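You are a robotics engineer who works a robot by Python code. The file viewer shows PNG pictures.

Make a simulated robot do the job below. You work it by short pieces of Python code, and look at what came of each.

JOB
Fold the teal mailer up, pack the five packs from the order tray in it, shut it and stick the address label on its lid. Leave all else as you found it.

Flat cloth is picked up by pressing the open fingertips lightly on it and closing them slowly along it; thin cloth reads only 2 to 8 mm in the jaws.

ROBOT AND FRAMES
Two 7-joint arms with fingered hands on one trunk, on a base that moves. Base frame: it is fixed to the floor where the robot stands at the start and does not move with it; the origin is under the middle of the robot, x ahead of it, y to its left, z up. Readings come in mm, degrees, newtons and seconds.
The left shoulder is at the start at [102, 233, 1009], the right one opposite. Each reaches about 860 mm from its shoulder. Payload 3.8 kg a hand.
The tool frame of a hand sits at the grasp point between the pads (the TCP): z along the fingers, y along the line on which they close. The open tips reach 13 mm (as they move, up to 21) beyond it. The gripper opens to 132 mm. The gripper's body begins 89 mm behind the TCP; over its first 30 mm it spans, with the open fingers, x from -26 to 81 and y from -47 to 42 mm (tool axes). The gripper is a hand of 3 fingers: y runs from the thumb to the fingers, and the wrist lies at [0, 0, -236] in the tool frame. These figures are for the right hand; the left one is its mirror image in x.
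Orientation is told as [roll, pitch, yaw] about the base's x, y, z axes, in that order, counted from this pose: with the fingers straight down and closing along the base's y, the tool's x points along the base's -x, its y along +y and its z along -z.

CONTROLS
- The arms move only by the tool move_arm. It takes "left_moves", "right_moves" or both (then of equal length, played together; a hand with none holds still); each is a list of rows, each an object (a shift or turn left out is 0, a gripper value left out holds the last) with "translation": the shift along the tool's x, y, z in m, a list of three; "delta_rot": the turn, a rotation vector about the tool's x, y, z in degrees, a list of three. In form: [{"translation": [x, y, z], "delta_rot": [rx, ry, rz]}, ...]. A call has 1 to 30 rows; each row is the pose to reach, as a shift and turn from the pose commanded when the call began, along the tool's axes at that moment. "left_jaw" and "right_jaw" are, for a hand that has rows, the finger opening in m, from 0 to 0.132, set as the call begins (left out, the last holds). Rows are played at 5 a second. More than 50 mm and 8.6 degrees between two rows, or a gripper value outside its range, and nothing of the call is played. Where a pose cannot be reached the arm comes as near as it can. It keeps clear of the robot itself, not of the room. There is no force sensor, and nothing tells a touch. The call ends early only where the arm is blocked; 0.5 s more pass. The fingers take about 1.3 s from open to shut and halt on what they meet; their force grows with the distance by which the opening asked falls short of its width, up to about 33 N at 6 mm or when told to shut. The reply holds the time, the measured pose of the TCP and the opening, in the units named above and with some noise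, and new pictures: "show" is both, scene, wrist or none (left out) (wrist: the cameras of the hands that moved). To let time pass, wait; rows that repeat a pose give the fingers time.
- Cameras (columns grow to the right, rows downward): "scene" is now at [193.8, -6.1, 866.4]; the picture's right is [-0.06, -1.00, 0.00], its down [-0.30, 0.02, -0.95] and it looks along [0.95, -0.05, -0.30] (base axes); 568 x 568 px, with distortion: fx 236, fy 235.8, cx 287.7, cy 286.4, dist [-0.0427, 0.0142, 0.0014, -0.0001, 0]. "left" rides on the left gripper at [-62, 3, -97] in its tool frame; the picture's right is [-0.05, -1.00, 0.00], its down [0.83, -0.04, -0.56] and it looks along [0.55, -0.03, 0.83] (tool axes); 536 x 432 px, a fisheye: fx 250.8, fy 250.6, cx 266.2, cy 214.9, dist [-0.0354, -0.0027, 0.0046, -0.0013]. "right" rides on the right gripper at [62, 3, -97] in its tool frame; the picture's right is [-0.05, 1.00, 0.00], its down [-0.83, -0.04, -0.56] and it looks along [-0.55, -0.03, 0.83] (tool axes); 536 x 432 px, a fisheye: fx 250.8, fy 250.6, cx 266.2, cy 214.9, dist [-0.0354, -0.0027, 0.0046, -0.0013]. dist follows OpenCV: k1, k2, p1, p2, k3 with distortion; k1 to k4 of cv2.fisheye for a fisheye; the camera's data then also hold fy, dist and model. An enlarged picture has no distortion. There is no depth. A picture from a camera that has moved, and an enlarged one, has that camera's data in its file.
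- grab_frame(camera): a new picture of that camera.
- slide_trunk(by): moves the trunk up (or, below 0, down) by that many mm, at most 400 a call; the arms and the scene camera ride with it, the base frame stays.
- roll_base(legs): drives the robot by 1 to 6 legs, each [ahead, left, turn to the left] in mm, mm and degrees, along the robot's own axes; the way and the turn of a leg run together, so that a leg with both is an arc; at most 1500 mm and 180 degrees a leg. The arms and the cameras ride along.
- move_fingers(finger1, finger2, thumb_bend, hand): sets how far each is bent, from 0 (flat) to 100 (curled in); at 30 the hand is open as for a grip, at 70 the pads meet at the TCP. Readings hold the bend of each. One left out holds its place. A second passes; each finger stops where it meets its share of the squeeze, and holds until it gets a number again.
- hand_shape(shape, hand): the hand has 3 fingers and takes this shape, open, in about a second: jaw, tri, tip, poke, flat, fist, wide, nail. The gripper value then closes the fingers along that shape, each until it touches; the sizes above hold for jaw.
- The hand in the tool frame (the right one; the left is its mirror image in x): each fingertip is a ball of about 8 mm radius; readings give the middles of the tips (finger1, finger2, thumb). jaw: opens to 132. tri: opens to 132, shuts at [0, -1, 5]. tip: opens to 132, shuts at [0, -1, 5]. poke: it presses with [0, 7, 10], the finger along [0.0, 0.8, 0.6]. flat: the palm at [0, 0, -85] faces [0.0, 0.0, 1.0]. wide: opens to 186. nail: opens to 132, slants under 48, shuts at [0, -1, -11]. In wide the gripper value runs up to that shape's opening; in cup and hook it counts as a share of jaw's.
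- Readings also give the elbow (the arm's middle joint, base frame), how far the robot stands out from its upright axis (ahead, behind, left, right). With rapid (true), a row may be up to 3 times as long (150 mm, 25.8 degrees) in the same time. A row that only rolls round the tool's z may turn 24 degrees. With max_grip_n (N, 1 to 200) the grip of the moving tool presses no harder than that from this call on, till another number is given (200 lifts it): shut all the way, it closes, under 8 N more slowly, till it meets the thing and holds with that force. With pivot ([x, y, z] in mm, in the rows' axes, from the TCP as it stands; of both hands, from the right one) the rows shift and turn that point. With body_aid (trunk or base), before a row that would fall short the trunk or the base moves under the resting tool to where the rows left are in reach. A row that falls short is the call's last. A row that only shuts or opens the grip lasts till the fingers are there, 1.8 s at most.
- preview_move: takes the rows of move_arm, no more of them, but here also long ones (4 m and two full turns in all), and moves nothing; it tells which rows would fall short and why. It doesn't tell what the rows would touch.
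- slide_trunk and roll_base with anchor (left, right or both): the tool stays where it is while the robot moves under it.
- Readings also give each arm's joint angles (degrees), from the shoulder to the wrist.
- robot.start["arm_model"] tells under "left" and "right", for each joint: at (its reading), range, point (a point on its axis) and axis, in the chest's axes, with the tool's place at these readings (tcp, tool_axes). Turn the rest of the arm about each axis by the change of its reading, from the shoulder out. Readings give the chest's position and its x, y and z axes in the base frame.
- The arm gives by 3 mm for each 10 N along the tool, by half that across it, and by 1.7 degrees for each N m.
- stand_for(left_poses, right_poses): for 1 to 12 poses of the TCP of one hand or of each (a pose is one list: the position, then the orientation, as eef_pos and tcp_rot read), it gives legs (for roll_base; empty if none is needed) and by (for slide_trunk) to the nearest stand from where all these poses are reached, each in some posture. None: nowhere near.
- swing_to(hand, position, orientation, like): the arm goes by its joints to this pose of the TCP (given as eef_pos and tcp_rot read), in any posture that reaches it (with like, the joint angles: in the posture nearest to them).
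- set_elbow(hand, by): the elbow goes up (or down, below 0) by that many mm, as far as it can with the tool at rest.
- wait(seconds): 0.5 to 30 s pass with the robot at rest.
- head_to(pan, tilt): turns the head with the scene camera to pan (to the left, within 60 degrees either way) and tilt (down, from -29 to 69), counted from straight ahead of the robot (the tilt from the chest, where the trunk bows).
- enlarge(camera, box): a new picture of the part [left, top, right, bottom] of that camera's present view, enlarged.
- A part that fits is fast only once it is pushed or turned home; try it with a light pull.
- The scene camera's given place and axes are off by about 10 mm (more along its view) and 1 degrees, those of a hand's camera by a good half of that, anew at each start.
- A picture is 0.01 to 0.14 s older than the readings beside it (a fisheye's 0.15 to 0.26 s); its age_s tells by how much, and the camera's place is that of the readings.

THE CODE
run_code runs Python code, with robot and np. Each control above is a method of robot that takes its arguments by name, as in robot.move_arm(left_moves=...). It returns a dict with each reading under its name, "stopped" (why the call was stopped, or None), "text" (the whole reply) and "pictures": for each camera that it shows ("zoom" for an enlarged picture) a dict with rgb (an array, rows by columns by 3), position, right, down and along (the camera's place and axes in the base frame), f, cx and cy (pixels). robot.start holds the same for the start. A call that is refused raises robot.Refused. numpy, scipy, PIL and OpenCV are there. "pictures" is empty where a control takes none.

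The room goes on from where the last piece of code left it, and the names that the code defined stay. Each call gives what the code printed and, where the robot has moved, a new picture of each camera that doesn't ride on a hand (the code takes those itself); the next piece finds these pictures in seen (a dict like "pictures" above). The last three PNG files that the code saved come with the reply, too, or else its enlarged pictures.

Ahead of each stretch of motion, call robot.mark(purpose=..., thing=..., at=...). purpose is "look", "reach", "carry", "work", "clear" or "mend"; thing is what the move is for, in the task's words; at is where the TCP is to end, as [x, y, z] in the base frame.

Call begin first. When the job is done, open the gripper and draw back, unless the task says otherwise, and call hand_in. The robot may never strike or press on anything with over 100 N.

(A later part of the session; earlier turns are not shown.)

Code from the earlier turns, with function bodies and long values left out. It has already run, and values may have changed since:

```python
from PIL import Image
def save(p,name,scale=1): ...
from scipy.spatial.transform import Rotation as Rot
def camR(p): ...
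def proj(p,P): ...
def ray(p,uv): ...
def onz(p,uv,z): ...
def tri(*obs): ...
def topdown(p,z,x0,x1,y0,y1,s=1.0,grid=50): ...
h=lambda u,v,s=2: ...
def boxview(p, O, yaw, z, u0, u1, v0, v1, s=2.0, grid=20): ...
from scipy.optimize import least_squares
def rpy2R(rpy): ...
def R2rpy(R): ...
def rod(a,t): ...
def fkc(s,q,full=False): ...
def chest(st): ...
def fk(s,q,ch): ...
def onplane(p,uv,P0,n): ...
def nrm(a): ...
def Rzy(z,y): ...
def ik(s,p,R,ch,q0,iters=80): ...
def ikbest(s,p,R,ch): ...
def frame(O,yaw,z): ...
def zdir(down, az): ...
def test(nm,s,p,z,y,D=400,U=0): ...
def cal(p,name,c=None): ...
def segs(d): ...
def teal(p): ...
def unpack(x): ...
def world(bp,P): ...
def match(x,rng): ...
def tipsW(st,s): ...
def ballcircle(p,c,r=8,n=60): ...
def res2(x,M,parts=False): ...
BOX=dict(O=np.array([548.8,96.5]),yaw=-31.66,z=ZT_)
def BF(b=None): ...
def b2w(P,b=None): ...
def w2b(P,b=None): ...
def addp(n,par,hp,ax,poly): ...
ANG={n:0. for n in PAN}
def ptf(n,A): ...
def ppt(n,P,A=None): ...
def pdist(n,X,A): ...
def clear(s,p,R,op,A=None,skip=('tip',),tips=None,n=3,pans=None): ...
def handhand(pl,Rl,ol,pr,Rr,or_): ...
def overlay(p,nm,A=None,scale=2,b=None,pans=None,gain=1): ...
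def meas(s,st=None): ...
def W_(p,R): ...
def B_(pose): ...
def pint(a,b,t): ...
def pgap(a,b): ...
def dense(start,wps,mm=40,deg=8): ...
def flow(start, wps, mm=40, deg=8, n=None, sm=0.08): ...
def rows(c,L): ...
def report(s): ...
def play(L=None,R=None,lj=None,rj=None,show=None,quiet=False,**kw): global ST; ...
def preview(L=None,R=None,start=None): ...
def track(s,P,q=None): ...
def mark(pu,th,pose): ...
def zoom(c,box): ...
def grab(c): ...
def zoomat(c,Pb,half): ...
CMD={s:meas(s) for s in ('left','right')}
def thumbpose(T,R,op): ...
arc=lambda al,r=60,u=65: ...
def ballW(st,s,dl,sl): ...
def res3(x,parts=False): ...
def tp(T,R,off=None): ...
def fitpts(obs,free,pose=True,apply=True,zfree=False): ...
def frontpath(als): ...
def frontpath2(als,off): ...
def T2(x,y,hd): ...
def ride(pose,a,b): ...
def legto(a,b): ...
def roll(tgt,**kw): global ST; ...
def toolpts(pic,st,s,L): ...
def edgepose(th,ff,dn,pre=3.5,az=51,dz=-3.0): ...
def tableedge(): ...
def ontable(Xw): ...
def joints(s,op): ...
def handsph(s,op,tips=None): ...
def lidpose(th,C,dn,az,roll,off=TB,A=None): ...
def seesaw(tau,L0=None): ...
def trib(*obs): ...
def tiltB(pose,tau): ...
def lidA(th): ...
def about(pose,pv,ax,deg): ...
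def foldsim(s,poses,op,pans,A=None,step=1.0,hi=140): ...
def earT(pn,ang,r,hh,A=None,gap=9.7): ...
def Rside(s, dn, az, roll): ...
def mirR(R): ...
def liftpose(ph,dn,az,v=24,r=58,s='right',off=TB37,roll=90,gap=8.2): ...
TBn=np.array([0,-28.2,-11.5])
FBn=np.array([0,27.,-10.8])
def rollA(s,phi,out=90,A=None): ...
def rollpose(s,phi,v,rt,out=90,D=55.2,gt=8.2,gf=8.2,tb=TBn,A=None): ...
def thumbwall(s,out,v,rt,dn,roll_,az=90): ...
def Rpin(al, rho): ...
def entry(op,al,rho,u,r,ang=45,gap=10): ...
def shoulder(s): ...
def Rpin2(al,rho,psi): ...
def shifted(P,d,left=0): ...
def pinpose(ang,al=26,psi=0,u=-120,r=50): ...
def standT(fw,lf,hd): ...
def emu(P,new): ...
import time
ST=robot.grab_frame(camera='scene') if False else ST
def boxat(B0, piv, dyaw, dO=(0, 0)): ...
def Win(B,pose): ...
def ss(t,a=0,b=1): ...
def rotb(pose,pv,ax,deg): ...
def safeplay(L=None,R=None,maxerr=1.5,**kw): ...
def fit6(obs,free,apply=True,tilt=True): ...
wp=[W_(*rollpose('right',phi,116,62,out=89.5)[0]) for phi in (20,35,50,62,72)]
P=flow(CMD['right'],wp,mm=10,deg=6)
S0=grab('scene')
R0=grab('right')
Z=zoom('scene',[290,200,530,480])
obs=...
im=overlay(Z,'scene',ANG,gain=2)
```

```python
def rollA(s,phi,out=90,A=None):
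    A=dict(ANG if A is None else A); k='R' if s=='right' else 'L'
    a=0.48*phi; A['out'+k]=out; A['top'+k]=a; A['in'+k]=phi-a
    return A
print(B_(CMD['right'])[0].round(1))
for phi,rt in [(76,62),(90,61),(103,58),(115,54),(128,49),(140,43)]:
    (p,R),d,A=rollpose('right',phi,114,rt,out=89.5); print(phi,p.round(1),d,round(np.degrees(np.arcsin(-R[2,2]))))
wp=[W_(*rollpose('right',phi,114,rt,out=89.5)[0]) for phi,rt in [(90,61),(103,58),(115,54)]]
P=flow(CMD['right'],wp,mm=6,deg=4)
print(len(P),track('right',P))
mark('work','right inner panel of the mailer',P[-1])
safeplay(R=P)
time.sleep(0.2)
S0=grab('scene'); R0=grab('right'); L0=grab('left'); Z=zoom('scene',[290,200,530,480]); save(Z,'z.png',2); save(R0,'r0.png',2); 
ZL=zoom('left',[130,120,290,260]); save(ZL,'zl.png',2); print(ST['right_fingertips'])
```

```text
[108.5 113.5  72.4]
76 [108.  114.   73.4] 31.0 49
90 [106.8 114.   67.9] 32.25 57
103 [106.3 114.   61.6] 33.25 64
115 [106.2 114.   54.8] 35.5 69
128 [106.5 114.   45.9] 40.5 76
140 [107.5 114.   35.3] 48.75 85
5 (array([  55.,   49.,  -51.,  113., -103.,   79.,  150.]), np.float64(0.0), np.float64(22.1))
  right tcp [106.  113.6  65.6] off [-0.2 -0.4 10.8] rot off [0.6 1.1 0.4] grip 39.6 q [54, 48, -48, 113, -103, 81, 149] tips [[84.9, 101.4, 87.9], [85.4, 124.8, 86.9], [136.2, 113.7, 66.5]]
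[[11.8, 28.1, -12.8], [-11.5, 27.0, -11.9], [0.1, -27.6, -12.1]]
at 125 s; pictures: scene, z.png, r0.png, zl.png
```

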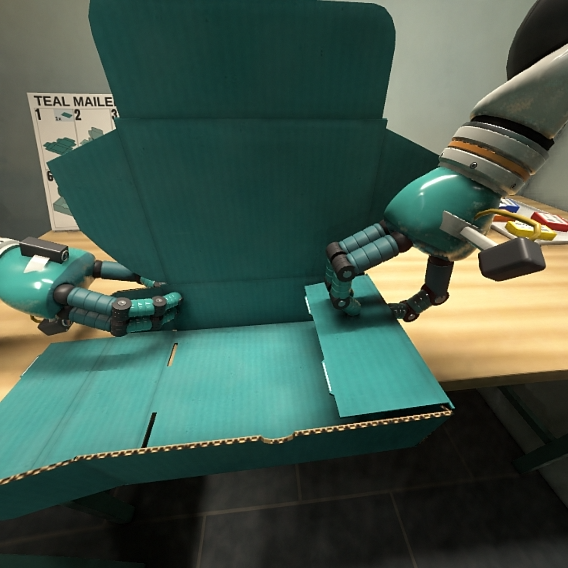

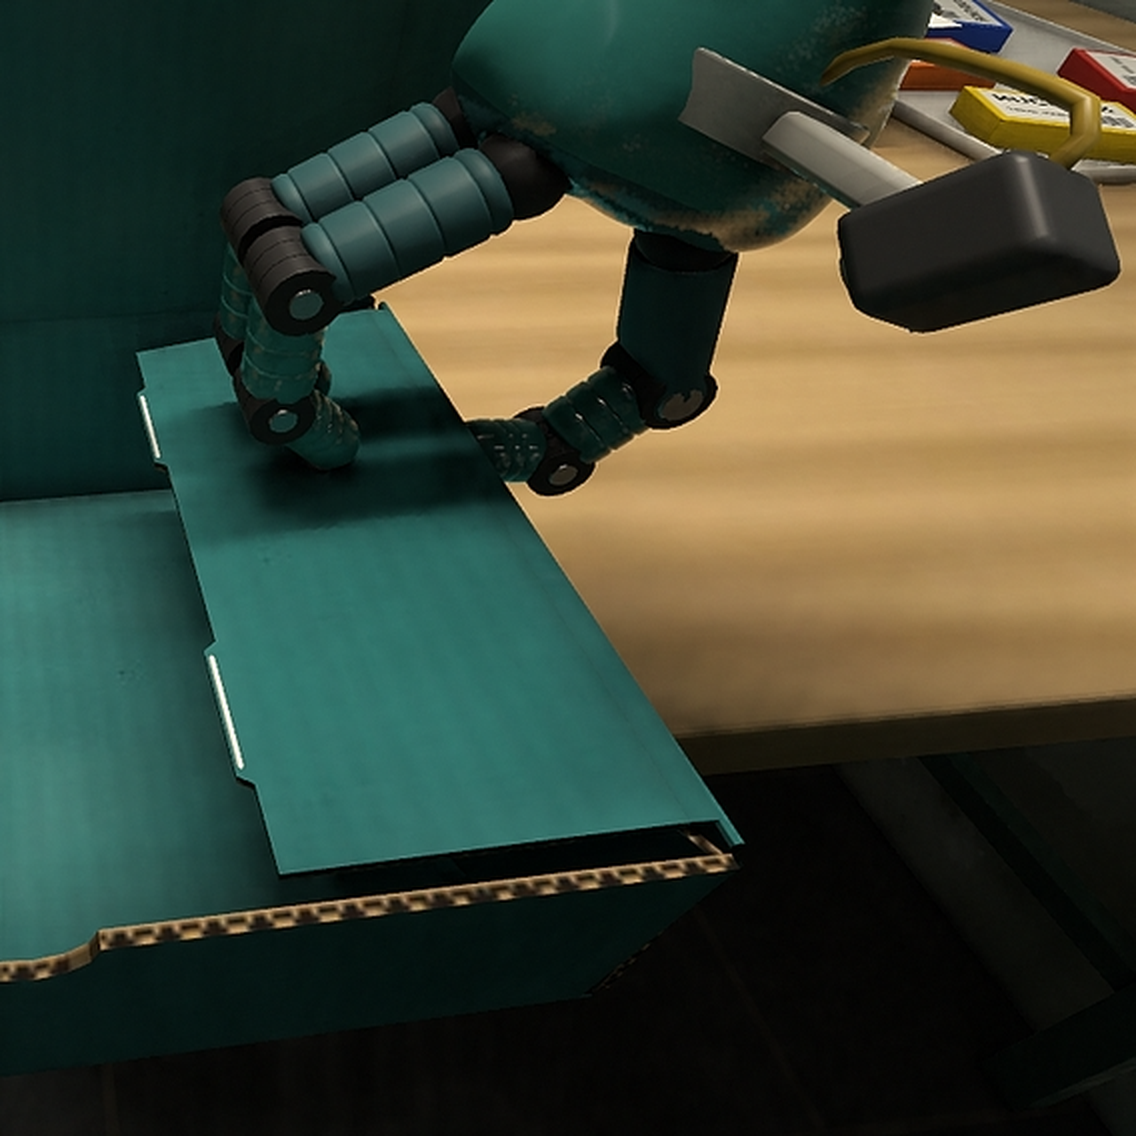

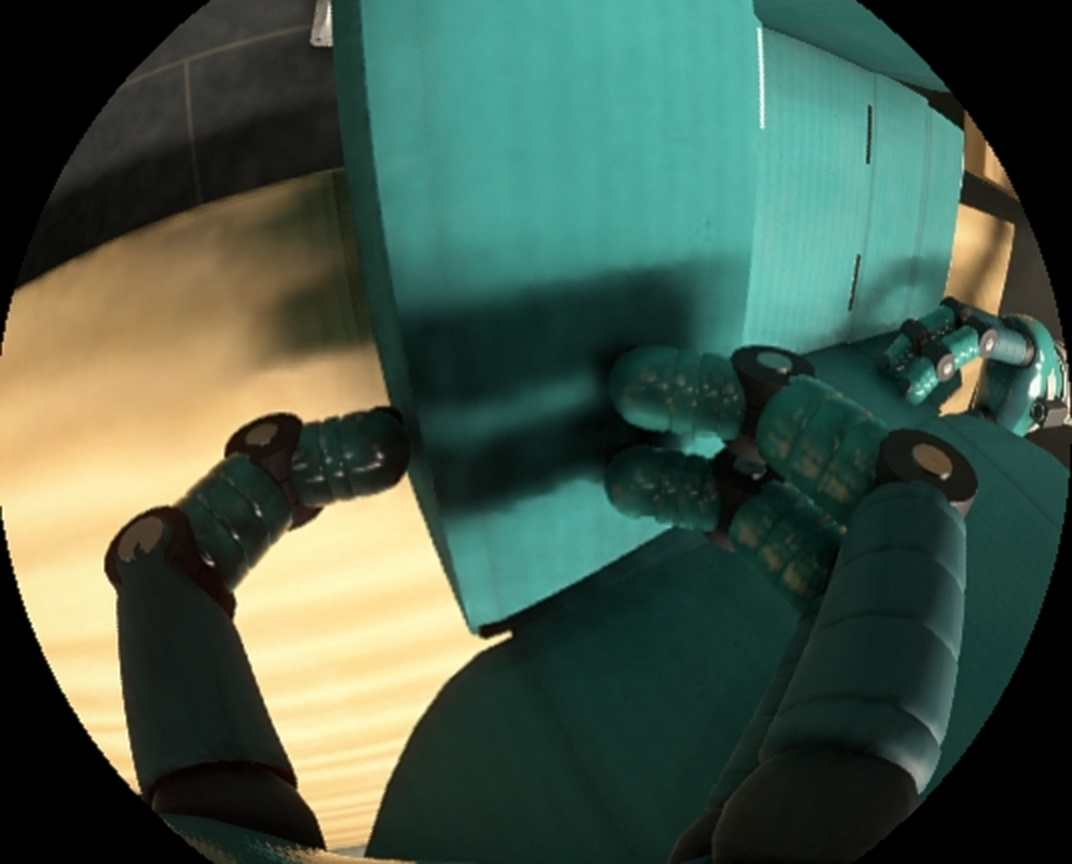

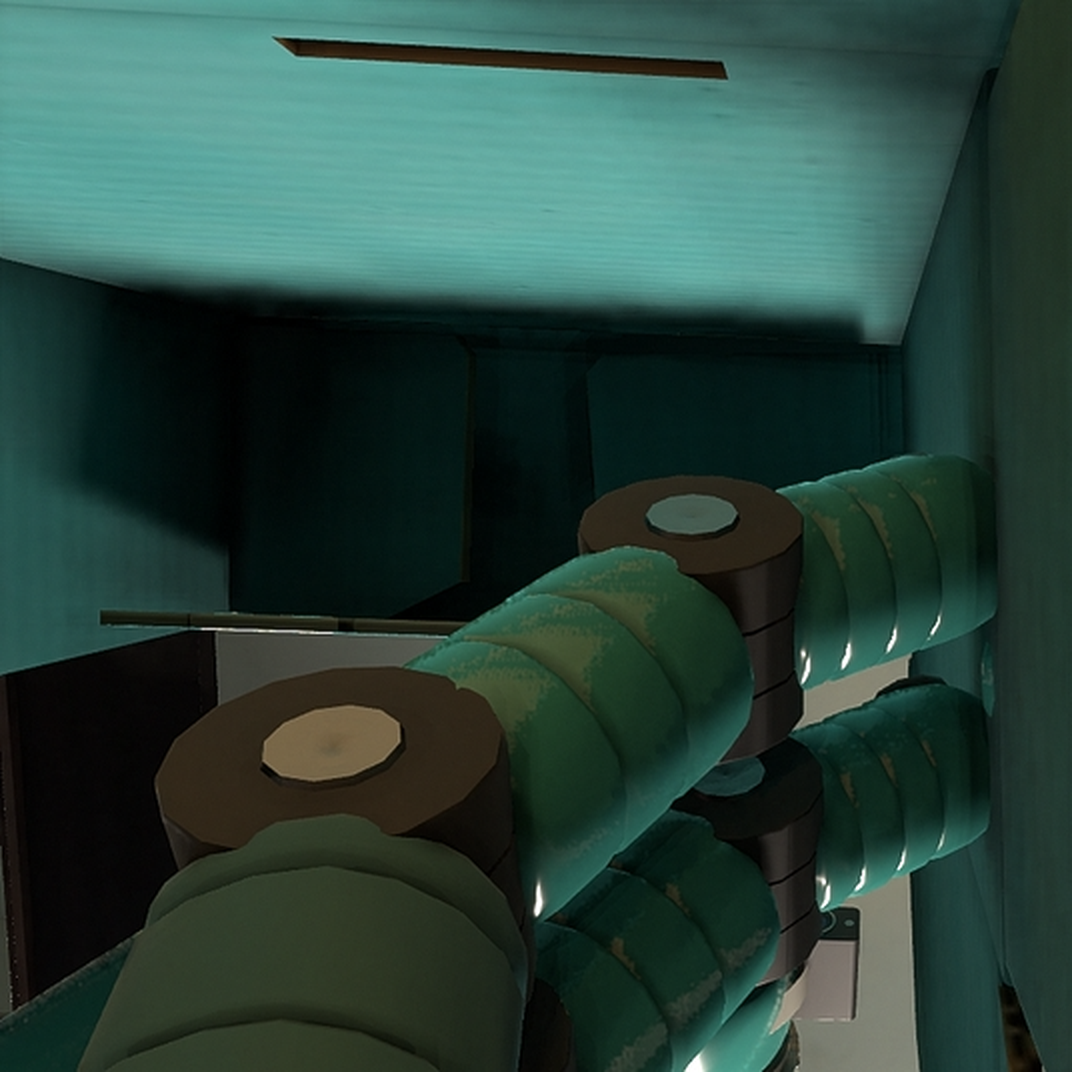

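```python
ANG.update(topR=48,inR=52,front=91,efR=112)
obs=[(Z,'scene','front',(123.5,-75.5,1.5),h(735,860)),(Z,'scene','front',(123.5,0,0),h(587,995)),(Z,'scene','inR',(282.3,5.5,0),h(279,873)),(Z,'scene','inR',(282.3,157.5,0),h(136,353)),(Z,'scene','outR',(202,-1.5,0),h(744,845)),(Z,'scene','inR',(209,2.5,0),h(714,820)),(Z,'scene','outR',(202,164.5,0),h(385,304)),
(R0,'right','outR',(202,164.5,0),h(479,631)),
(ZL,'left','efR',(201,-57.5,1.5),h(465,582)),(ZL,'left','efR',(201,-7.5,1.5),h(472,350)),(ZL,'left','inR',(282.3,5.5,1.5),h(100,618)),(ZL,'left','ebR',(201,170.5,1.5),h(588,368)),(ZL,'left','base',(122,161.5,3),h(903,345))]
x=fit6(obs,['front','outR','topR','inR','efR','ebR'],apply=True,tilt=False)
overlay(Z,'scene',ANG,gain=3).save('oz.png'); overlay(ZL,'left',ANG,gain=4).save('ol.png')
Image.fromarray(np.clip(Z['rgb'].astype(float)*5,0,255).astype(np.uint8)).resize((1136,1136),Image.LANCZOS).save('z.png')
report('right')
```

```text
d [ 0.1 -0.3  0. ] rot u,v,w [ 0.  -0.   0.8] {'front': np.float64(86.6), 'outR': np.float64(91.7), 'topR': np.float64(53.7), 'inR': np.float64(43.4), 'efR': np.float64(116.6), 'ebR': np.float64(88.0)} res mm [1.9 1.6 2.  1.2 0.8 3.5 0.7 1.  2.1 0.6 2.1 0.4 4.1]
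  right tcp [106.3 112.4  65.6] off [-0.2 -0.4 10.8] rot off [0.6 1.  0.4] grip 39.6 q [54, 48, -48, 113, -103, 81, 149] tips [[85.0, 100.5, 87.9], [85.8, 123.8, 86.9], [136.5, 112.1, 66.5]]
at 125 s; pictures: oz.png, ol.png, z.png
```

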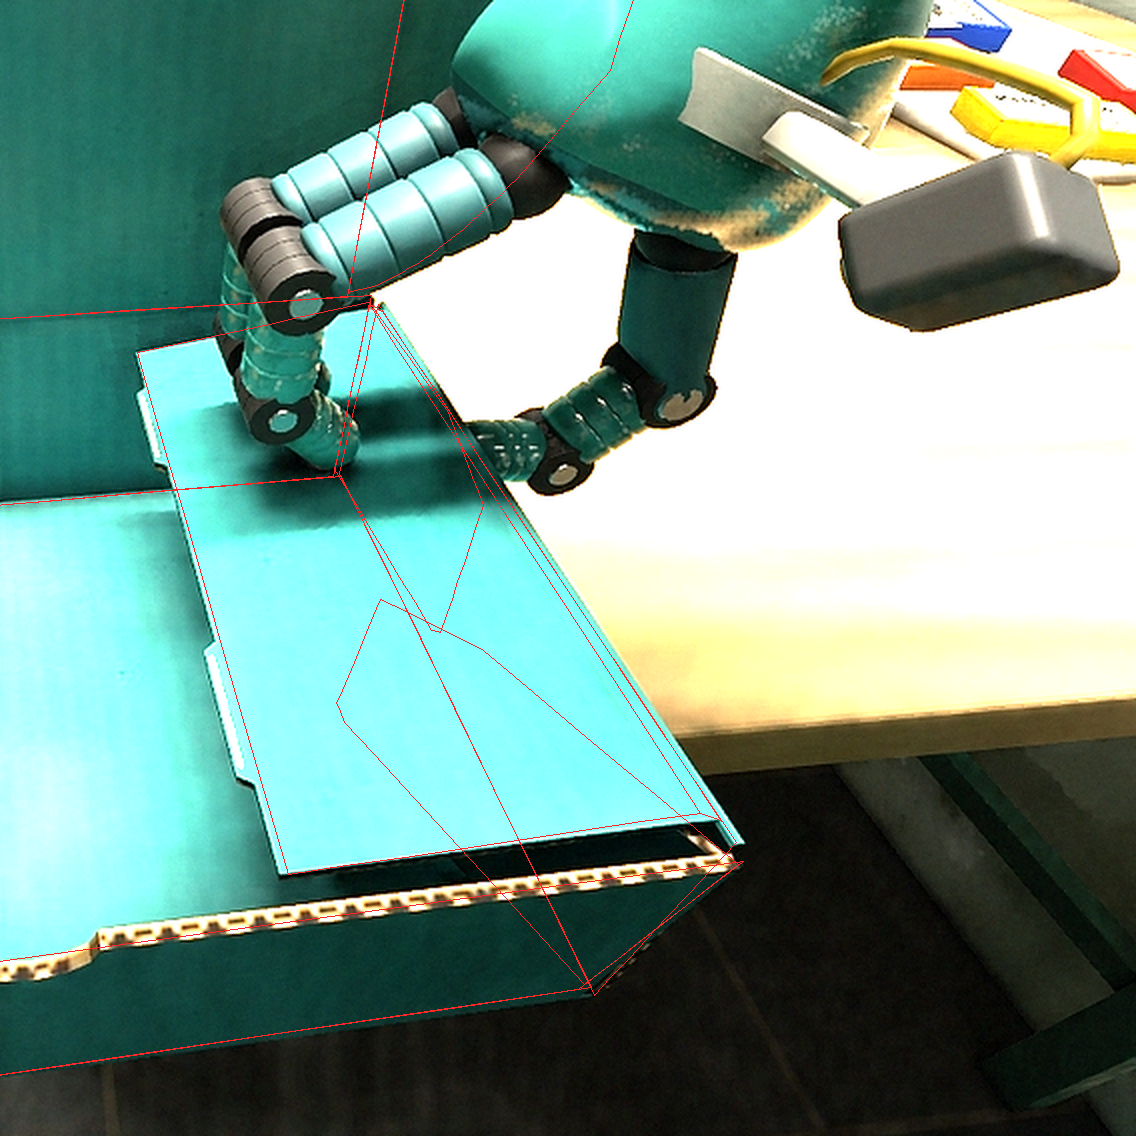

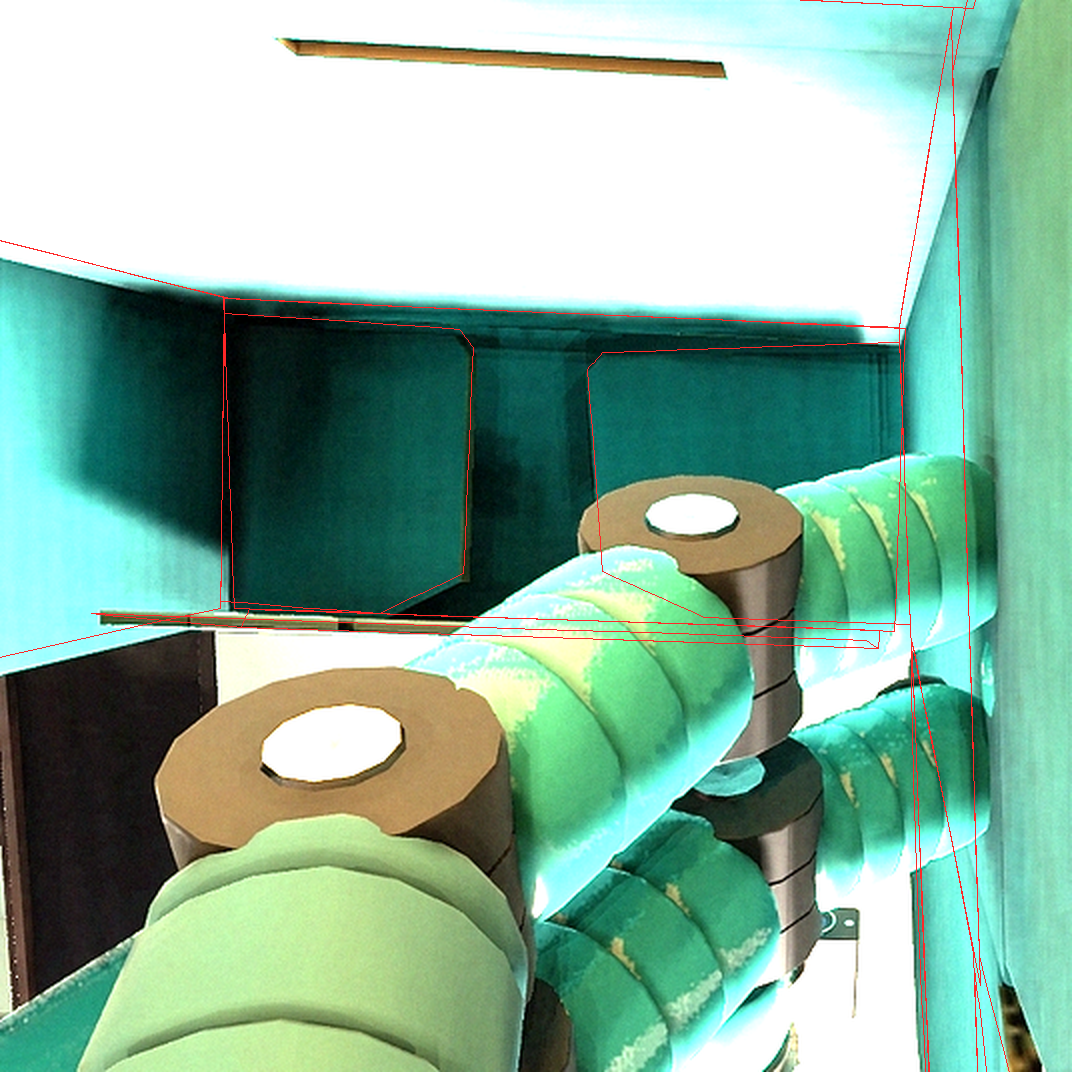

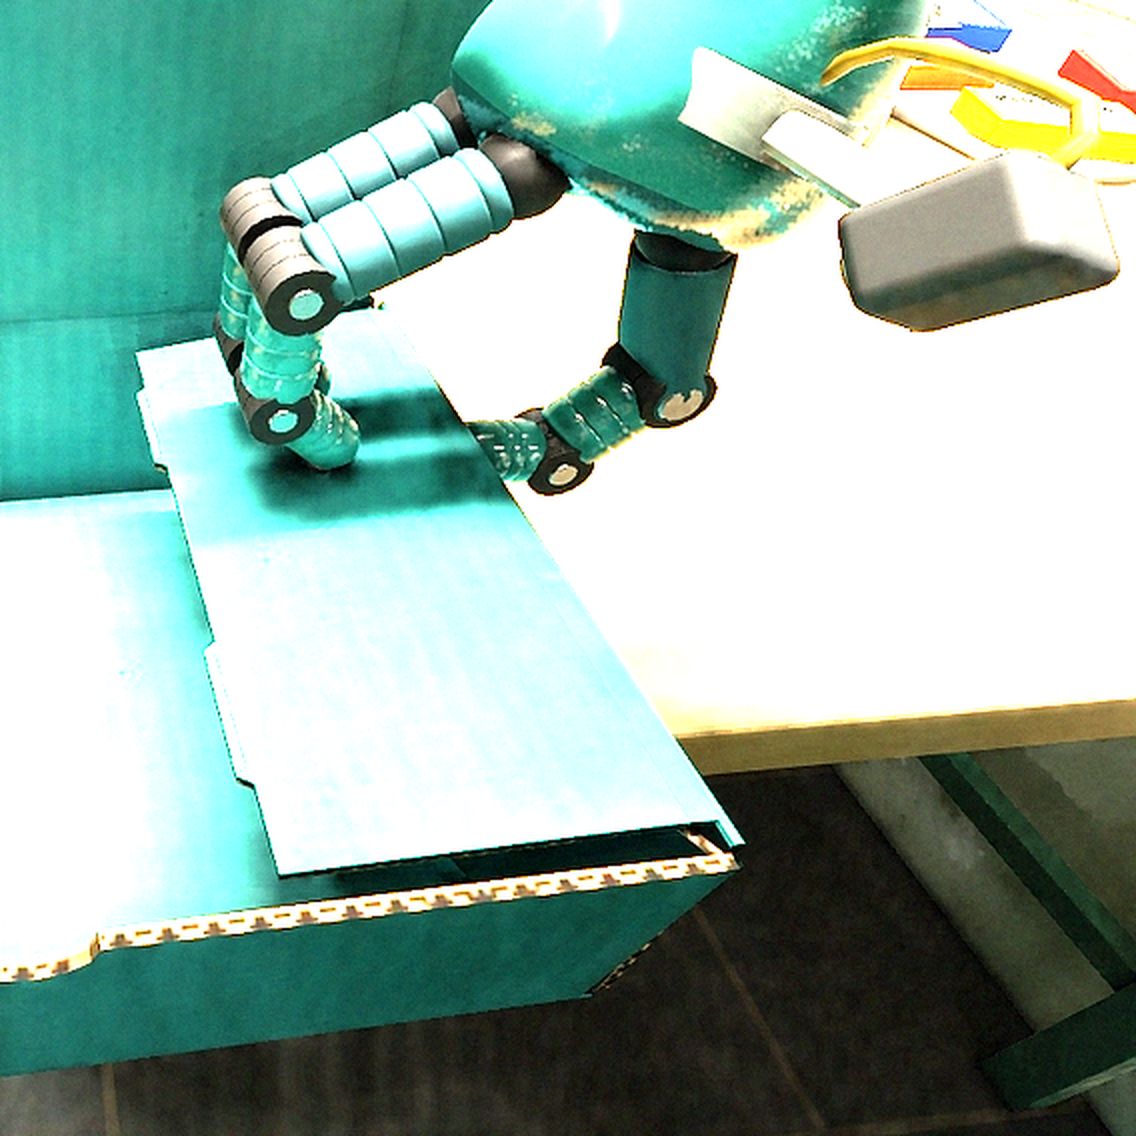

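```python
pb,Rb_=B_(CMD['right'])
P=[W_(pb+[0.5,0,6],Rb_),W_(pb+[1,0,9],Rb_),W_(pb+[1.5,0,11.5],Rb_)]
mark('mend','right inner panel of the mailer',P[-1])
safeplay(R=P)
time.sleep(0.4)
S0=grab('scene'); R0=grab('right'); Z=zoom('scene',[290,200,530,480]); 
ZL=zoom('left',[130,120,290,260]); print(ST['right_fingertips'])
def bright(p,g,nm,sc=2):
    a=np.clip(255*(p['rgb'].astype(float)/255*g)**0.8,0,255).astype(np.uint8); im=Image.fromarray(a); im.resize((im.width*sc,im.height*sc),Image.LANCZOS).save(nm)
bright(Z,1.5,'z.png'); bright(ZL,2.5,'zl.png')
```

```text
right tcp [107.6 112.2  69.3] off [-0.5 -0.6  3. ] rot off [0.2 0.2 0.1] grip 40.5 q [54, 48, -48, 114, -103, 83, 150] tips [[85.2, 100.1, 87.3], [83.5, 124.3, 87.5], [137.7, 111.7, 70.7]]
[[12.3, 27.2, -8.8], [-11.9, 29.1, -8.2], [0.1, -27.6, -12.1]]
at 126 s; pictures: scene, z.png, zl.png
```

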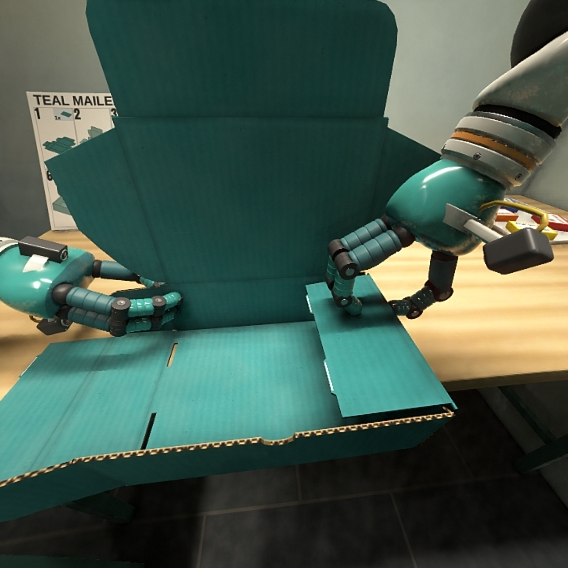

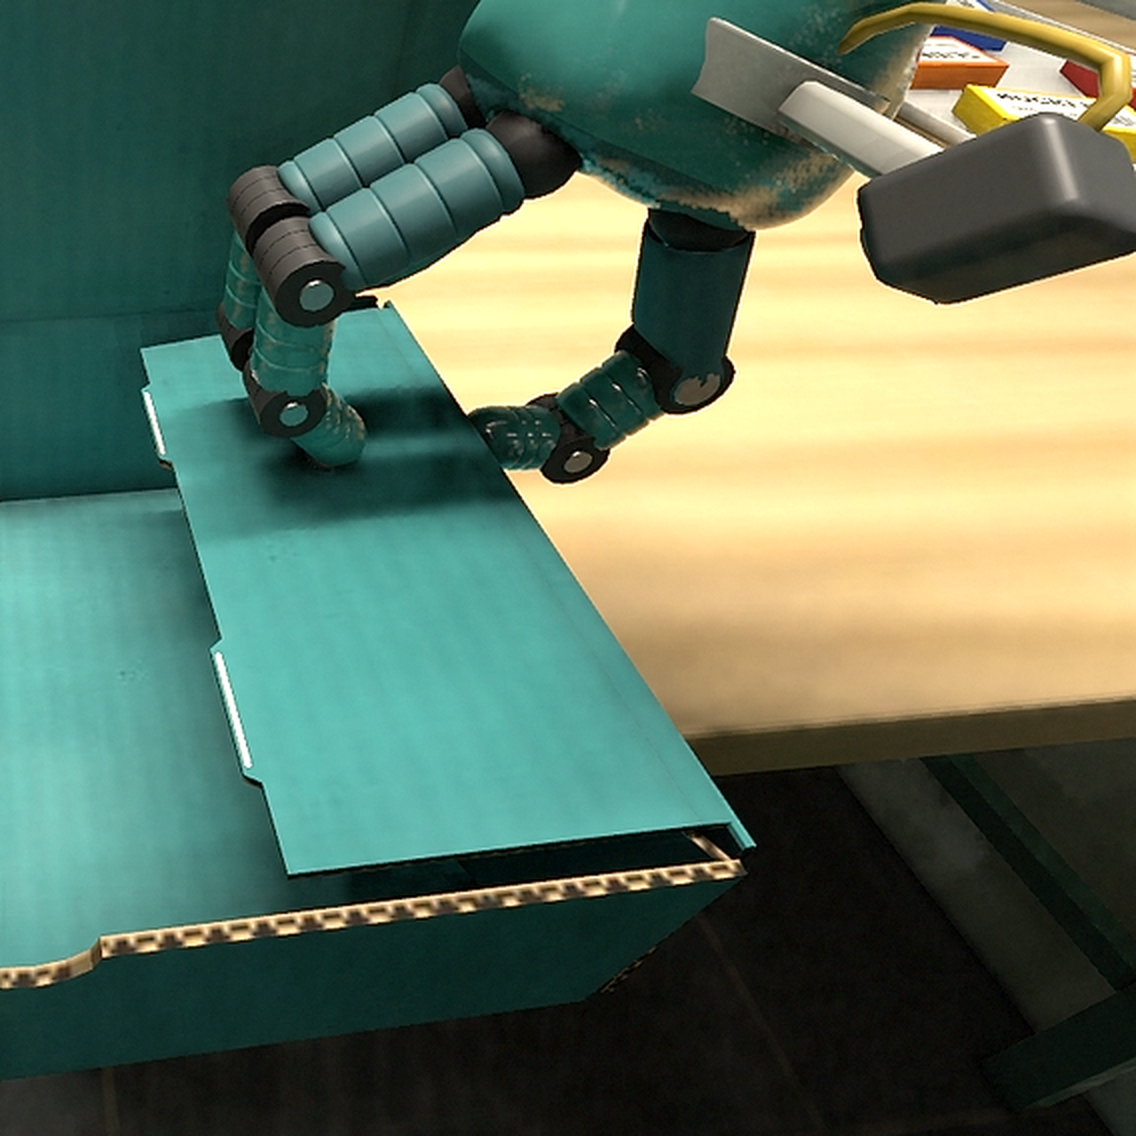

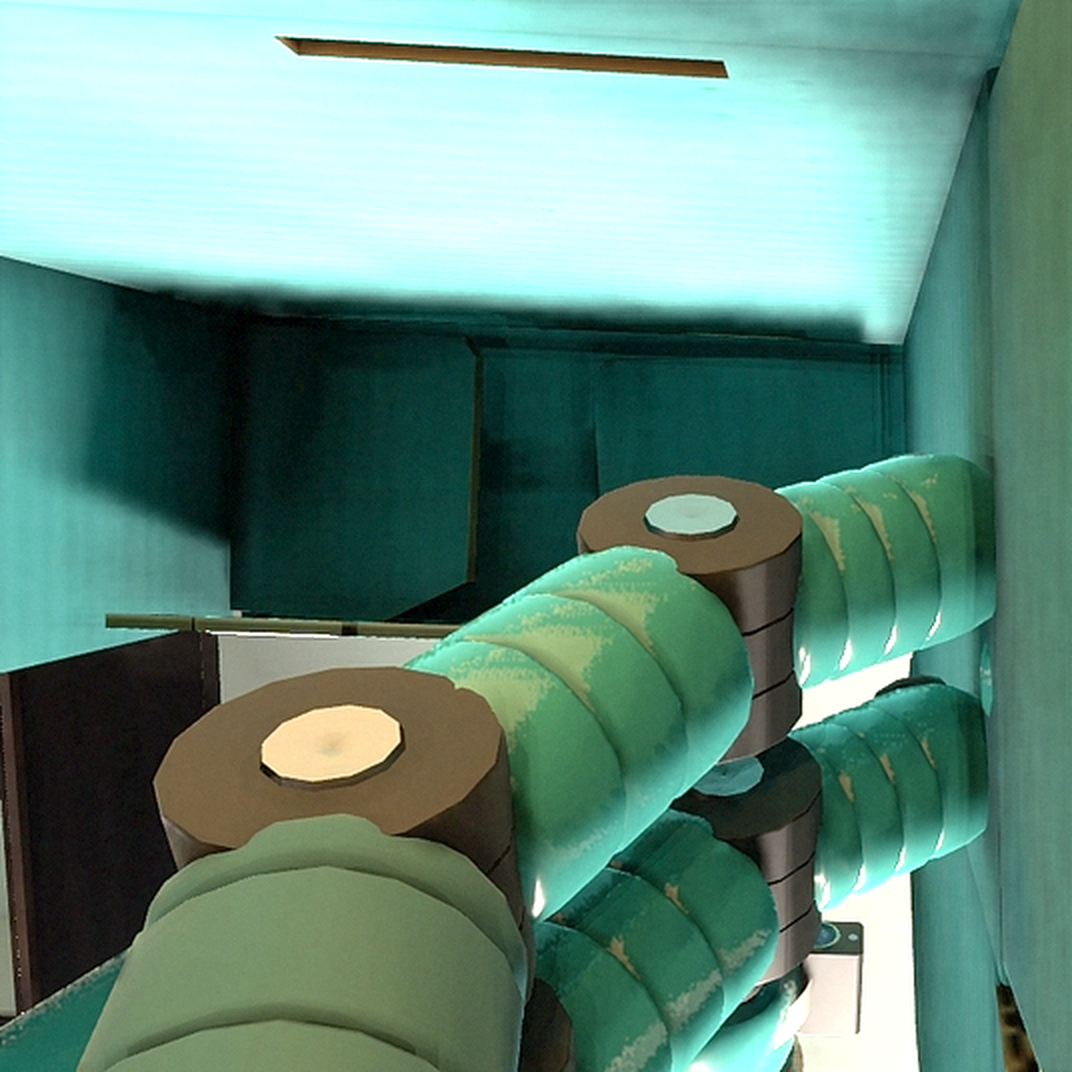

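```python
pb,Rb_=B_(CMD['right'])
T=pb+Rb_@TBn; print(T.round(1))
tg=rotb((pb,Rb_),T,[0,1,0],7.5); tg=(tg[0]+[0,0,-1],tg[1])
print((tg[0]+tg[1]@FBn).round(1),(pb+Rb_@FBn).round(1))
assert (tg[0]+tg[1]@FBn)[2]>(pb+Rb_@FBn)[2]
P=dense(CMD['right'],[W_(*tg)],deg=3)
mark('mend','right inner panel of the mailer',P[-1])
safeplay(R=P)
time.sleep(0.4)
S0=grab('scene'); R0=grab('right'); Z=zoom('scene',[290,200,530,480]); 
ZL=zoom('left',[130,120,290,260]); print(ST['right_fingertips'])
bright(Z,1.5,'z.png'); bright(ZL,2.5,'zl.png')
```

```text
[138.5 112.4  66.9]
[ 89.6 113.1  91.6] [ 86.7 113.1  86. ]
  right tcp [109.3 112.1  72.7] off [ 1.1 -0.6  3.5] rot off [ 0.2 -0.3  0.1] grip 39.0 q [50, 50, -44, 113, -99, 78, 144] tips [[89.4, 99.8, 95.1], [90.7, 124.6, 95.9], [140.1, 111.5, 69.9]]
[[12.5, 28.0, -10.5], [-12.3, 27.4, -11.6], [0.3, -28.5, -12.1]]
at 127 s; pictures: scene, z.png, zl.png
```

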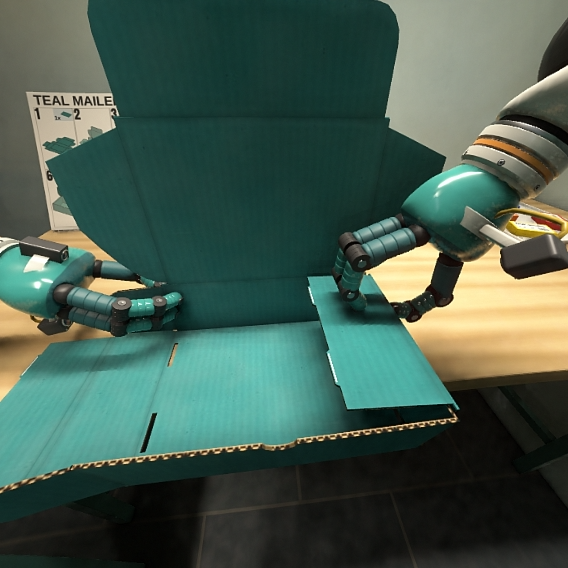

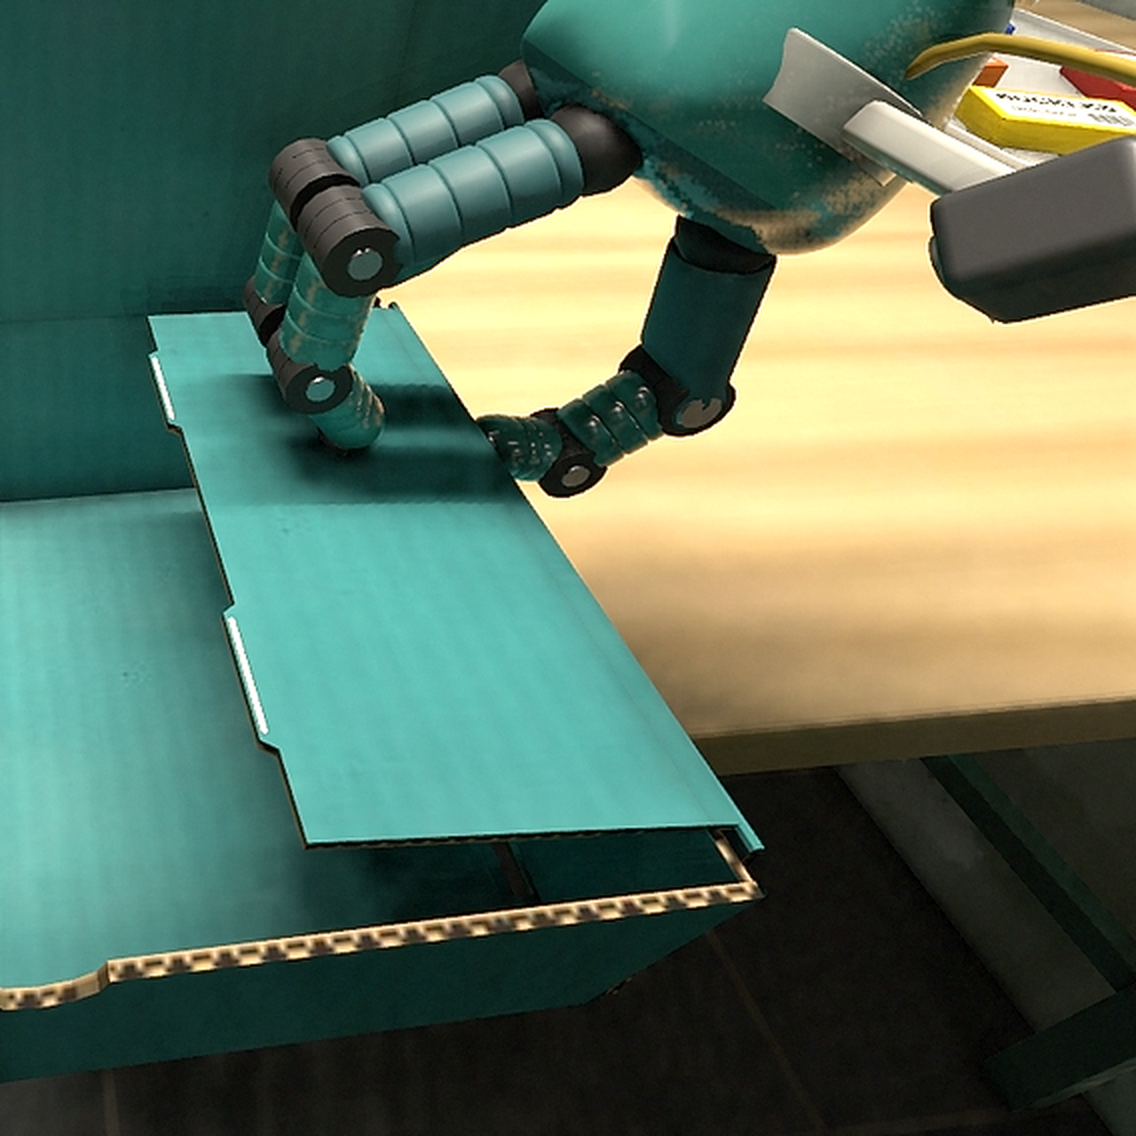

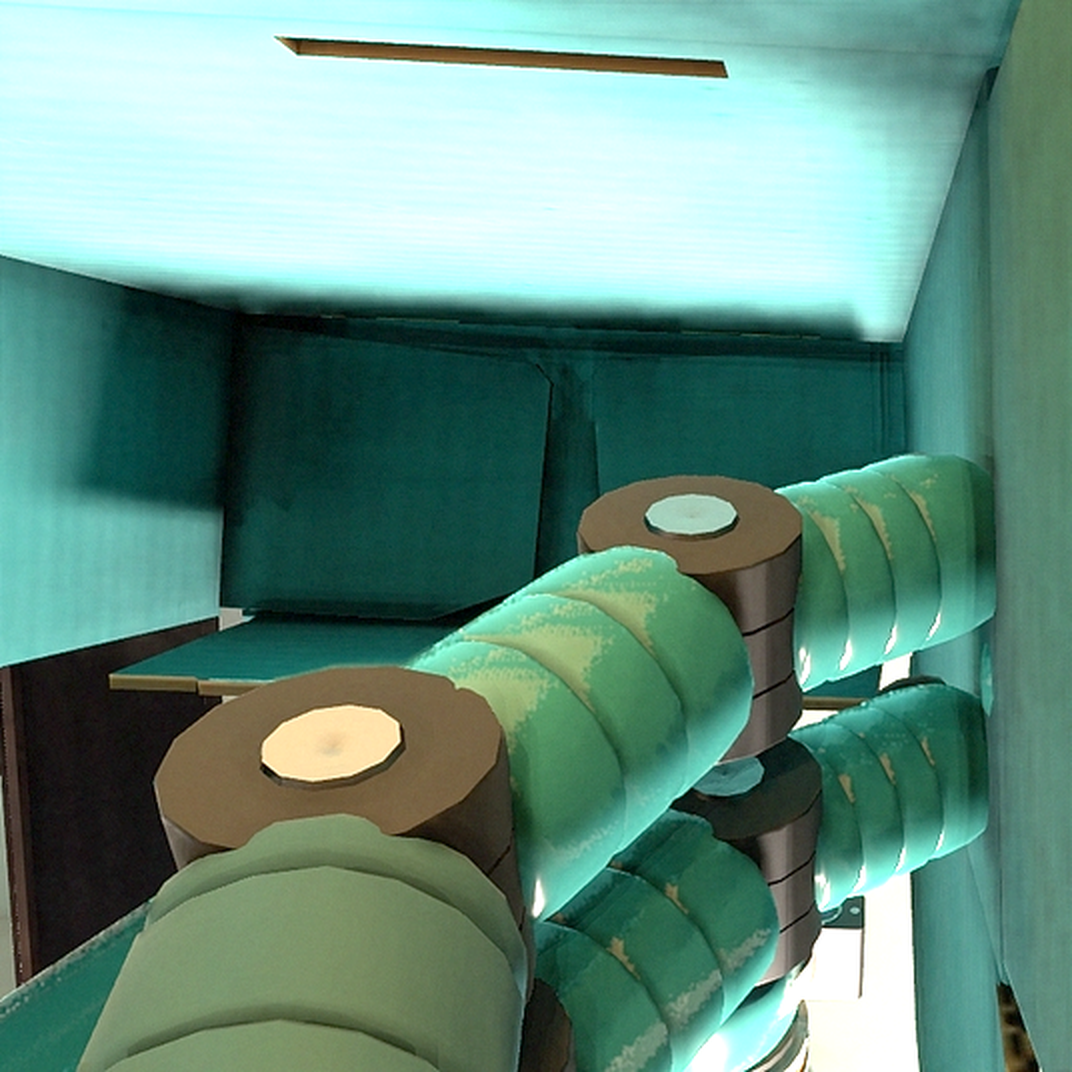

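```python
wp=[W_(*rollpose('right',phi,113,rt,out=88.3)[0]) for phi,rt in [(95,60),(106,56),(118,51)]]
for w in wp: print(B_(w)[0].round(1),(B_(w)[0]+B_(w)[1]@FBn).round(1))
P=flow(CMD['right'],wp,mm=4,deg=3)
print(len(P),track('right',P))
mark('work','right inner panel of the mailer',P[-1])
safeplay(R=P)
time.sleep(0.3)
S0=grab('scene'); R0=grab('right'); Z=zoom('scene',[290,200,530,480]); 
ZL=zoom('left',[130,120,290,260]); print(ST['right_fingertips'])
bright(Z,1.5,'z.png'); bright(ZL,2.5,'zl.png')
```

```text
[107.9 113.   66. ] [ 90.4 113.   89.3]
[107.5 113.   60.1] [ 88.7 113.   82.2]
[107.3 113.   52.8] [ 86.8 113.   73.5]
5 (array([  54.,   49.,  -51.,  112., -101.,   77.,  147.]), np.float64(0.0), np.float64(25.4))
  right tcp [108.6 112.6  55.3] off [ 1.3 -0.4  2.5] rot off [-0.   0.1  0.1] grip 37.3 q [52, 48, -47, 112, -103, 80, 146] tips [[89.0, 101.4, 75.9], [89.3, 124.0, 76.4], [139.1, 112.9, 54.9]]
[[11.2, 26.2, -11.1], [-11.4, 26.1, -11.7], [-0.2, -28.1, -11.8]]
at 129 s; pictures: scene, z.png, zl.png
```

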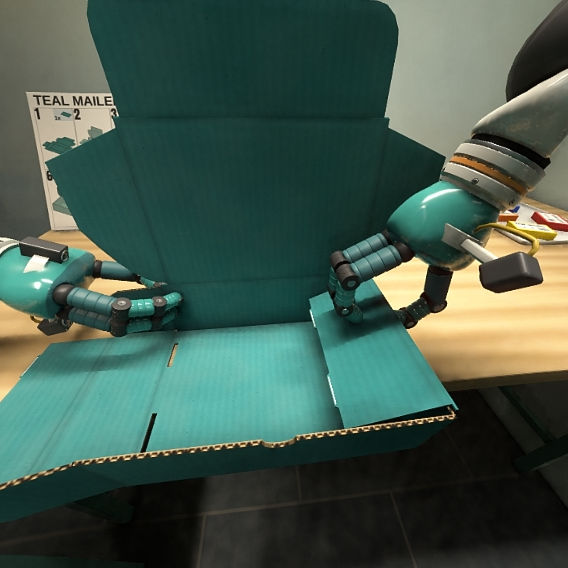

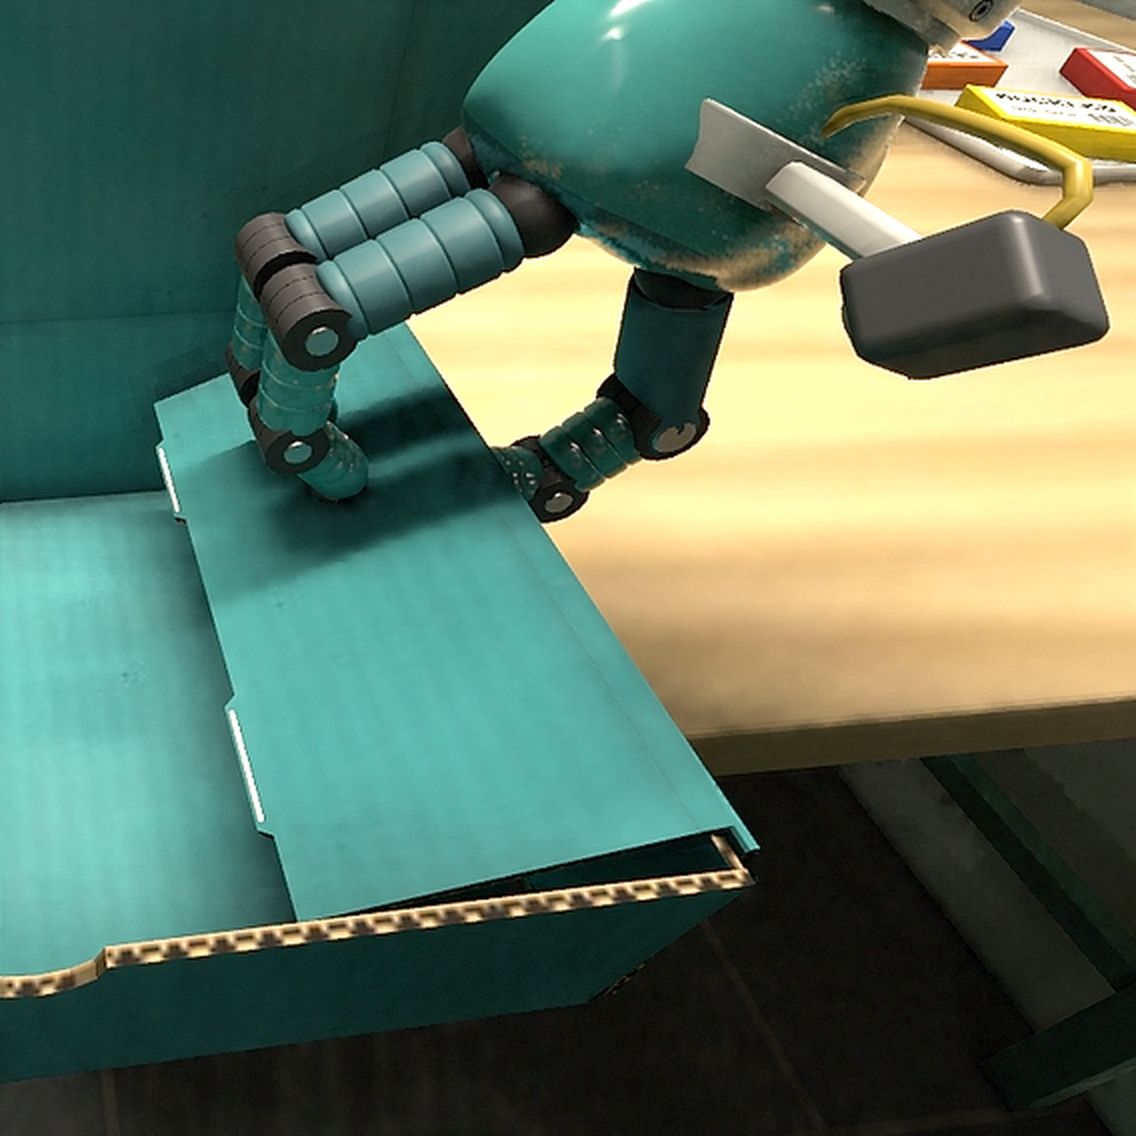

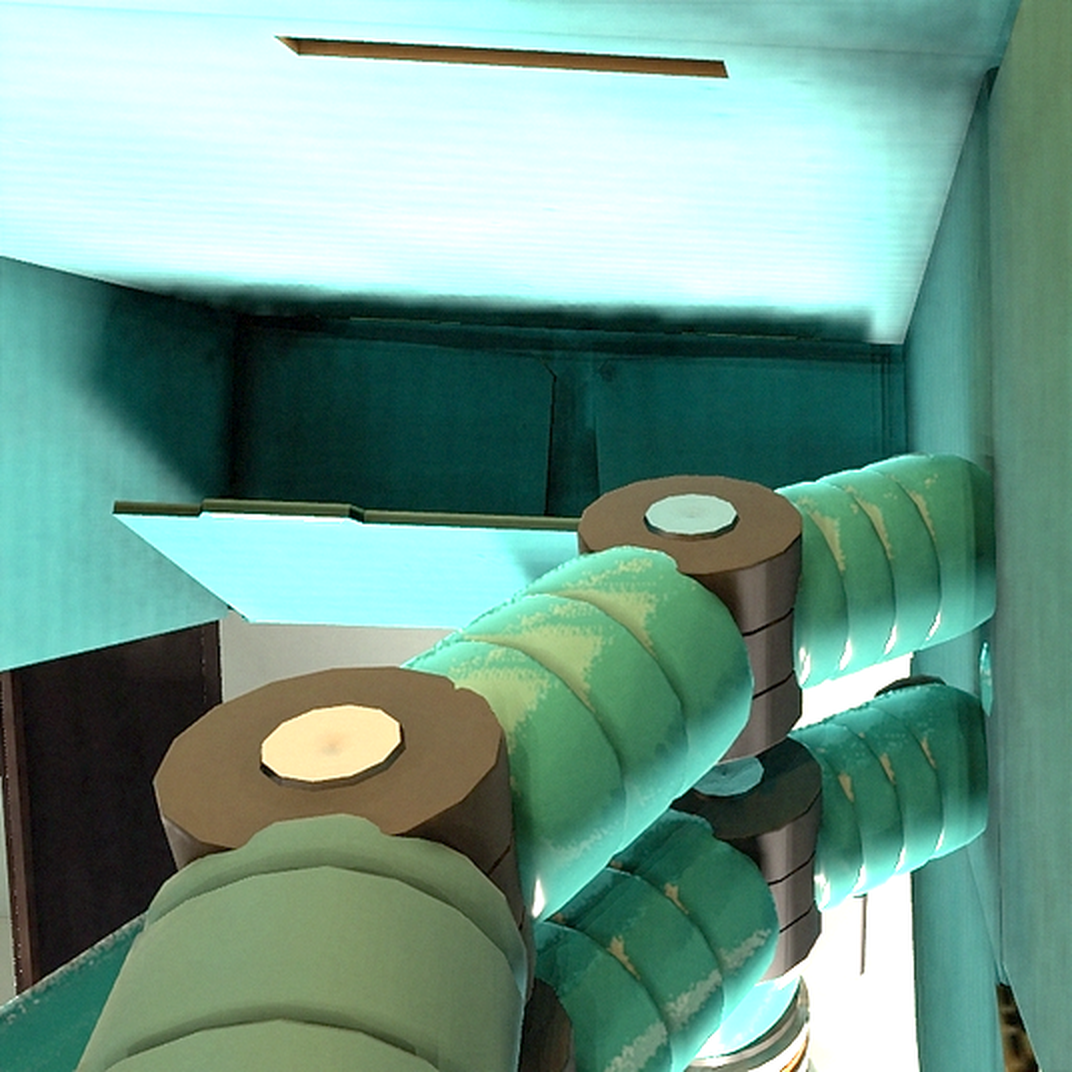

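```python
wp=[W_(*rollpose('right',phi,112,rt,out=88.5)[0]) for phi,rt in [(128,48),(138,43)]]
Rv=rollpose('right',140,112,42)[0][1]; Rv=np.c_[[0,-1.,0],[-1.,0,0],[0,0,-1.]]
print(np.linalg.det(Rv), B_(wp[-1])[0].round(1), B_(wp[-1])[1].round(2))
wp.append(W_(np.array([112.5,112,29.]),Rv))
P=flow(CMD['right'],wp,mm=6,deg=4.5)
print(len(P),track('right',P))
mark('work','right inner panel of the mailer',W_(np.array([123,112,20.]),Rv))
safeplay(R=P)
P=[W_(np.array([117,112,26.]),Rv),W_(np.array([120,112,23.]),Rv)]
safeplay(R=P,rj=22)
time.sleep(0.3)
S0=grab('scene'); R0=grab('right'); Z=zoom('scene',[290,200,530,480]); 
ZL=zoom('left',[130,120,290,260]); print(ST['right_fingertips'])
bright(Z,1.5,'z.png'); bright(ZL,2,'zl.png'); bright(R0,1.3,'r0.png')
```

```text
1.0 [107.7 112.   37.1] [[ 0.   -0.99 -0.15]
 [-1.    0.   -0.  ]
 [ 0.    0.15 -0.99]]
6 (array([  65.,   40.,  -63.,  109., -113.,   93.,  160.]), np.float64(0.0), np.float64(12.2))
  right tcp [111.8 111.3  31.4] off [-0.7 -0.7  2.4] rot off [-0.1 -0.1  0.3] grip 38.7 q [63, 39, -60, 109, -114, 96, 159] tips [[83.7, 99.1, 42.5], [84.3, 123.6, 42.9], [139.9, 111.7, 43.2]]
  right tcp [118.7 111.3  23.3] off [-1.3 -0.7  0.3] rot off [-0.1 -0.1  0.3] grip 36.8 q [62, 40, -60, 109, -115, 95, 158] tips [[91.8, 99.6, 34.1], [91.3, 123.3, 34.2], [142.8, 111.4, 35.9]]
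[[11.6, 27.0, -10.8], [-12.1, 27.4, -11.0], [0.1, -24.1, -12.6]]
at 133 s; pictures: scene, z.png, zl.png, r0.png
```

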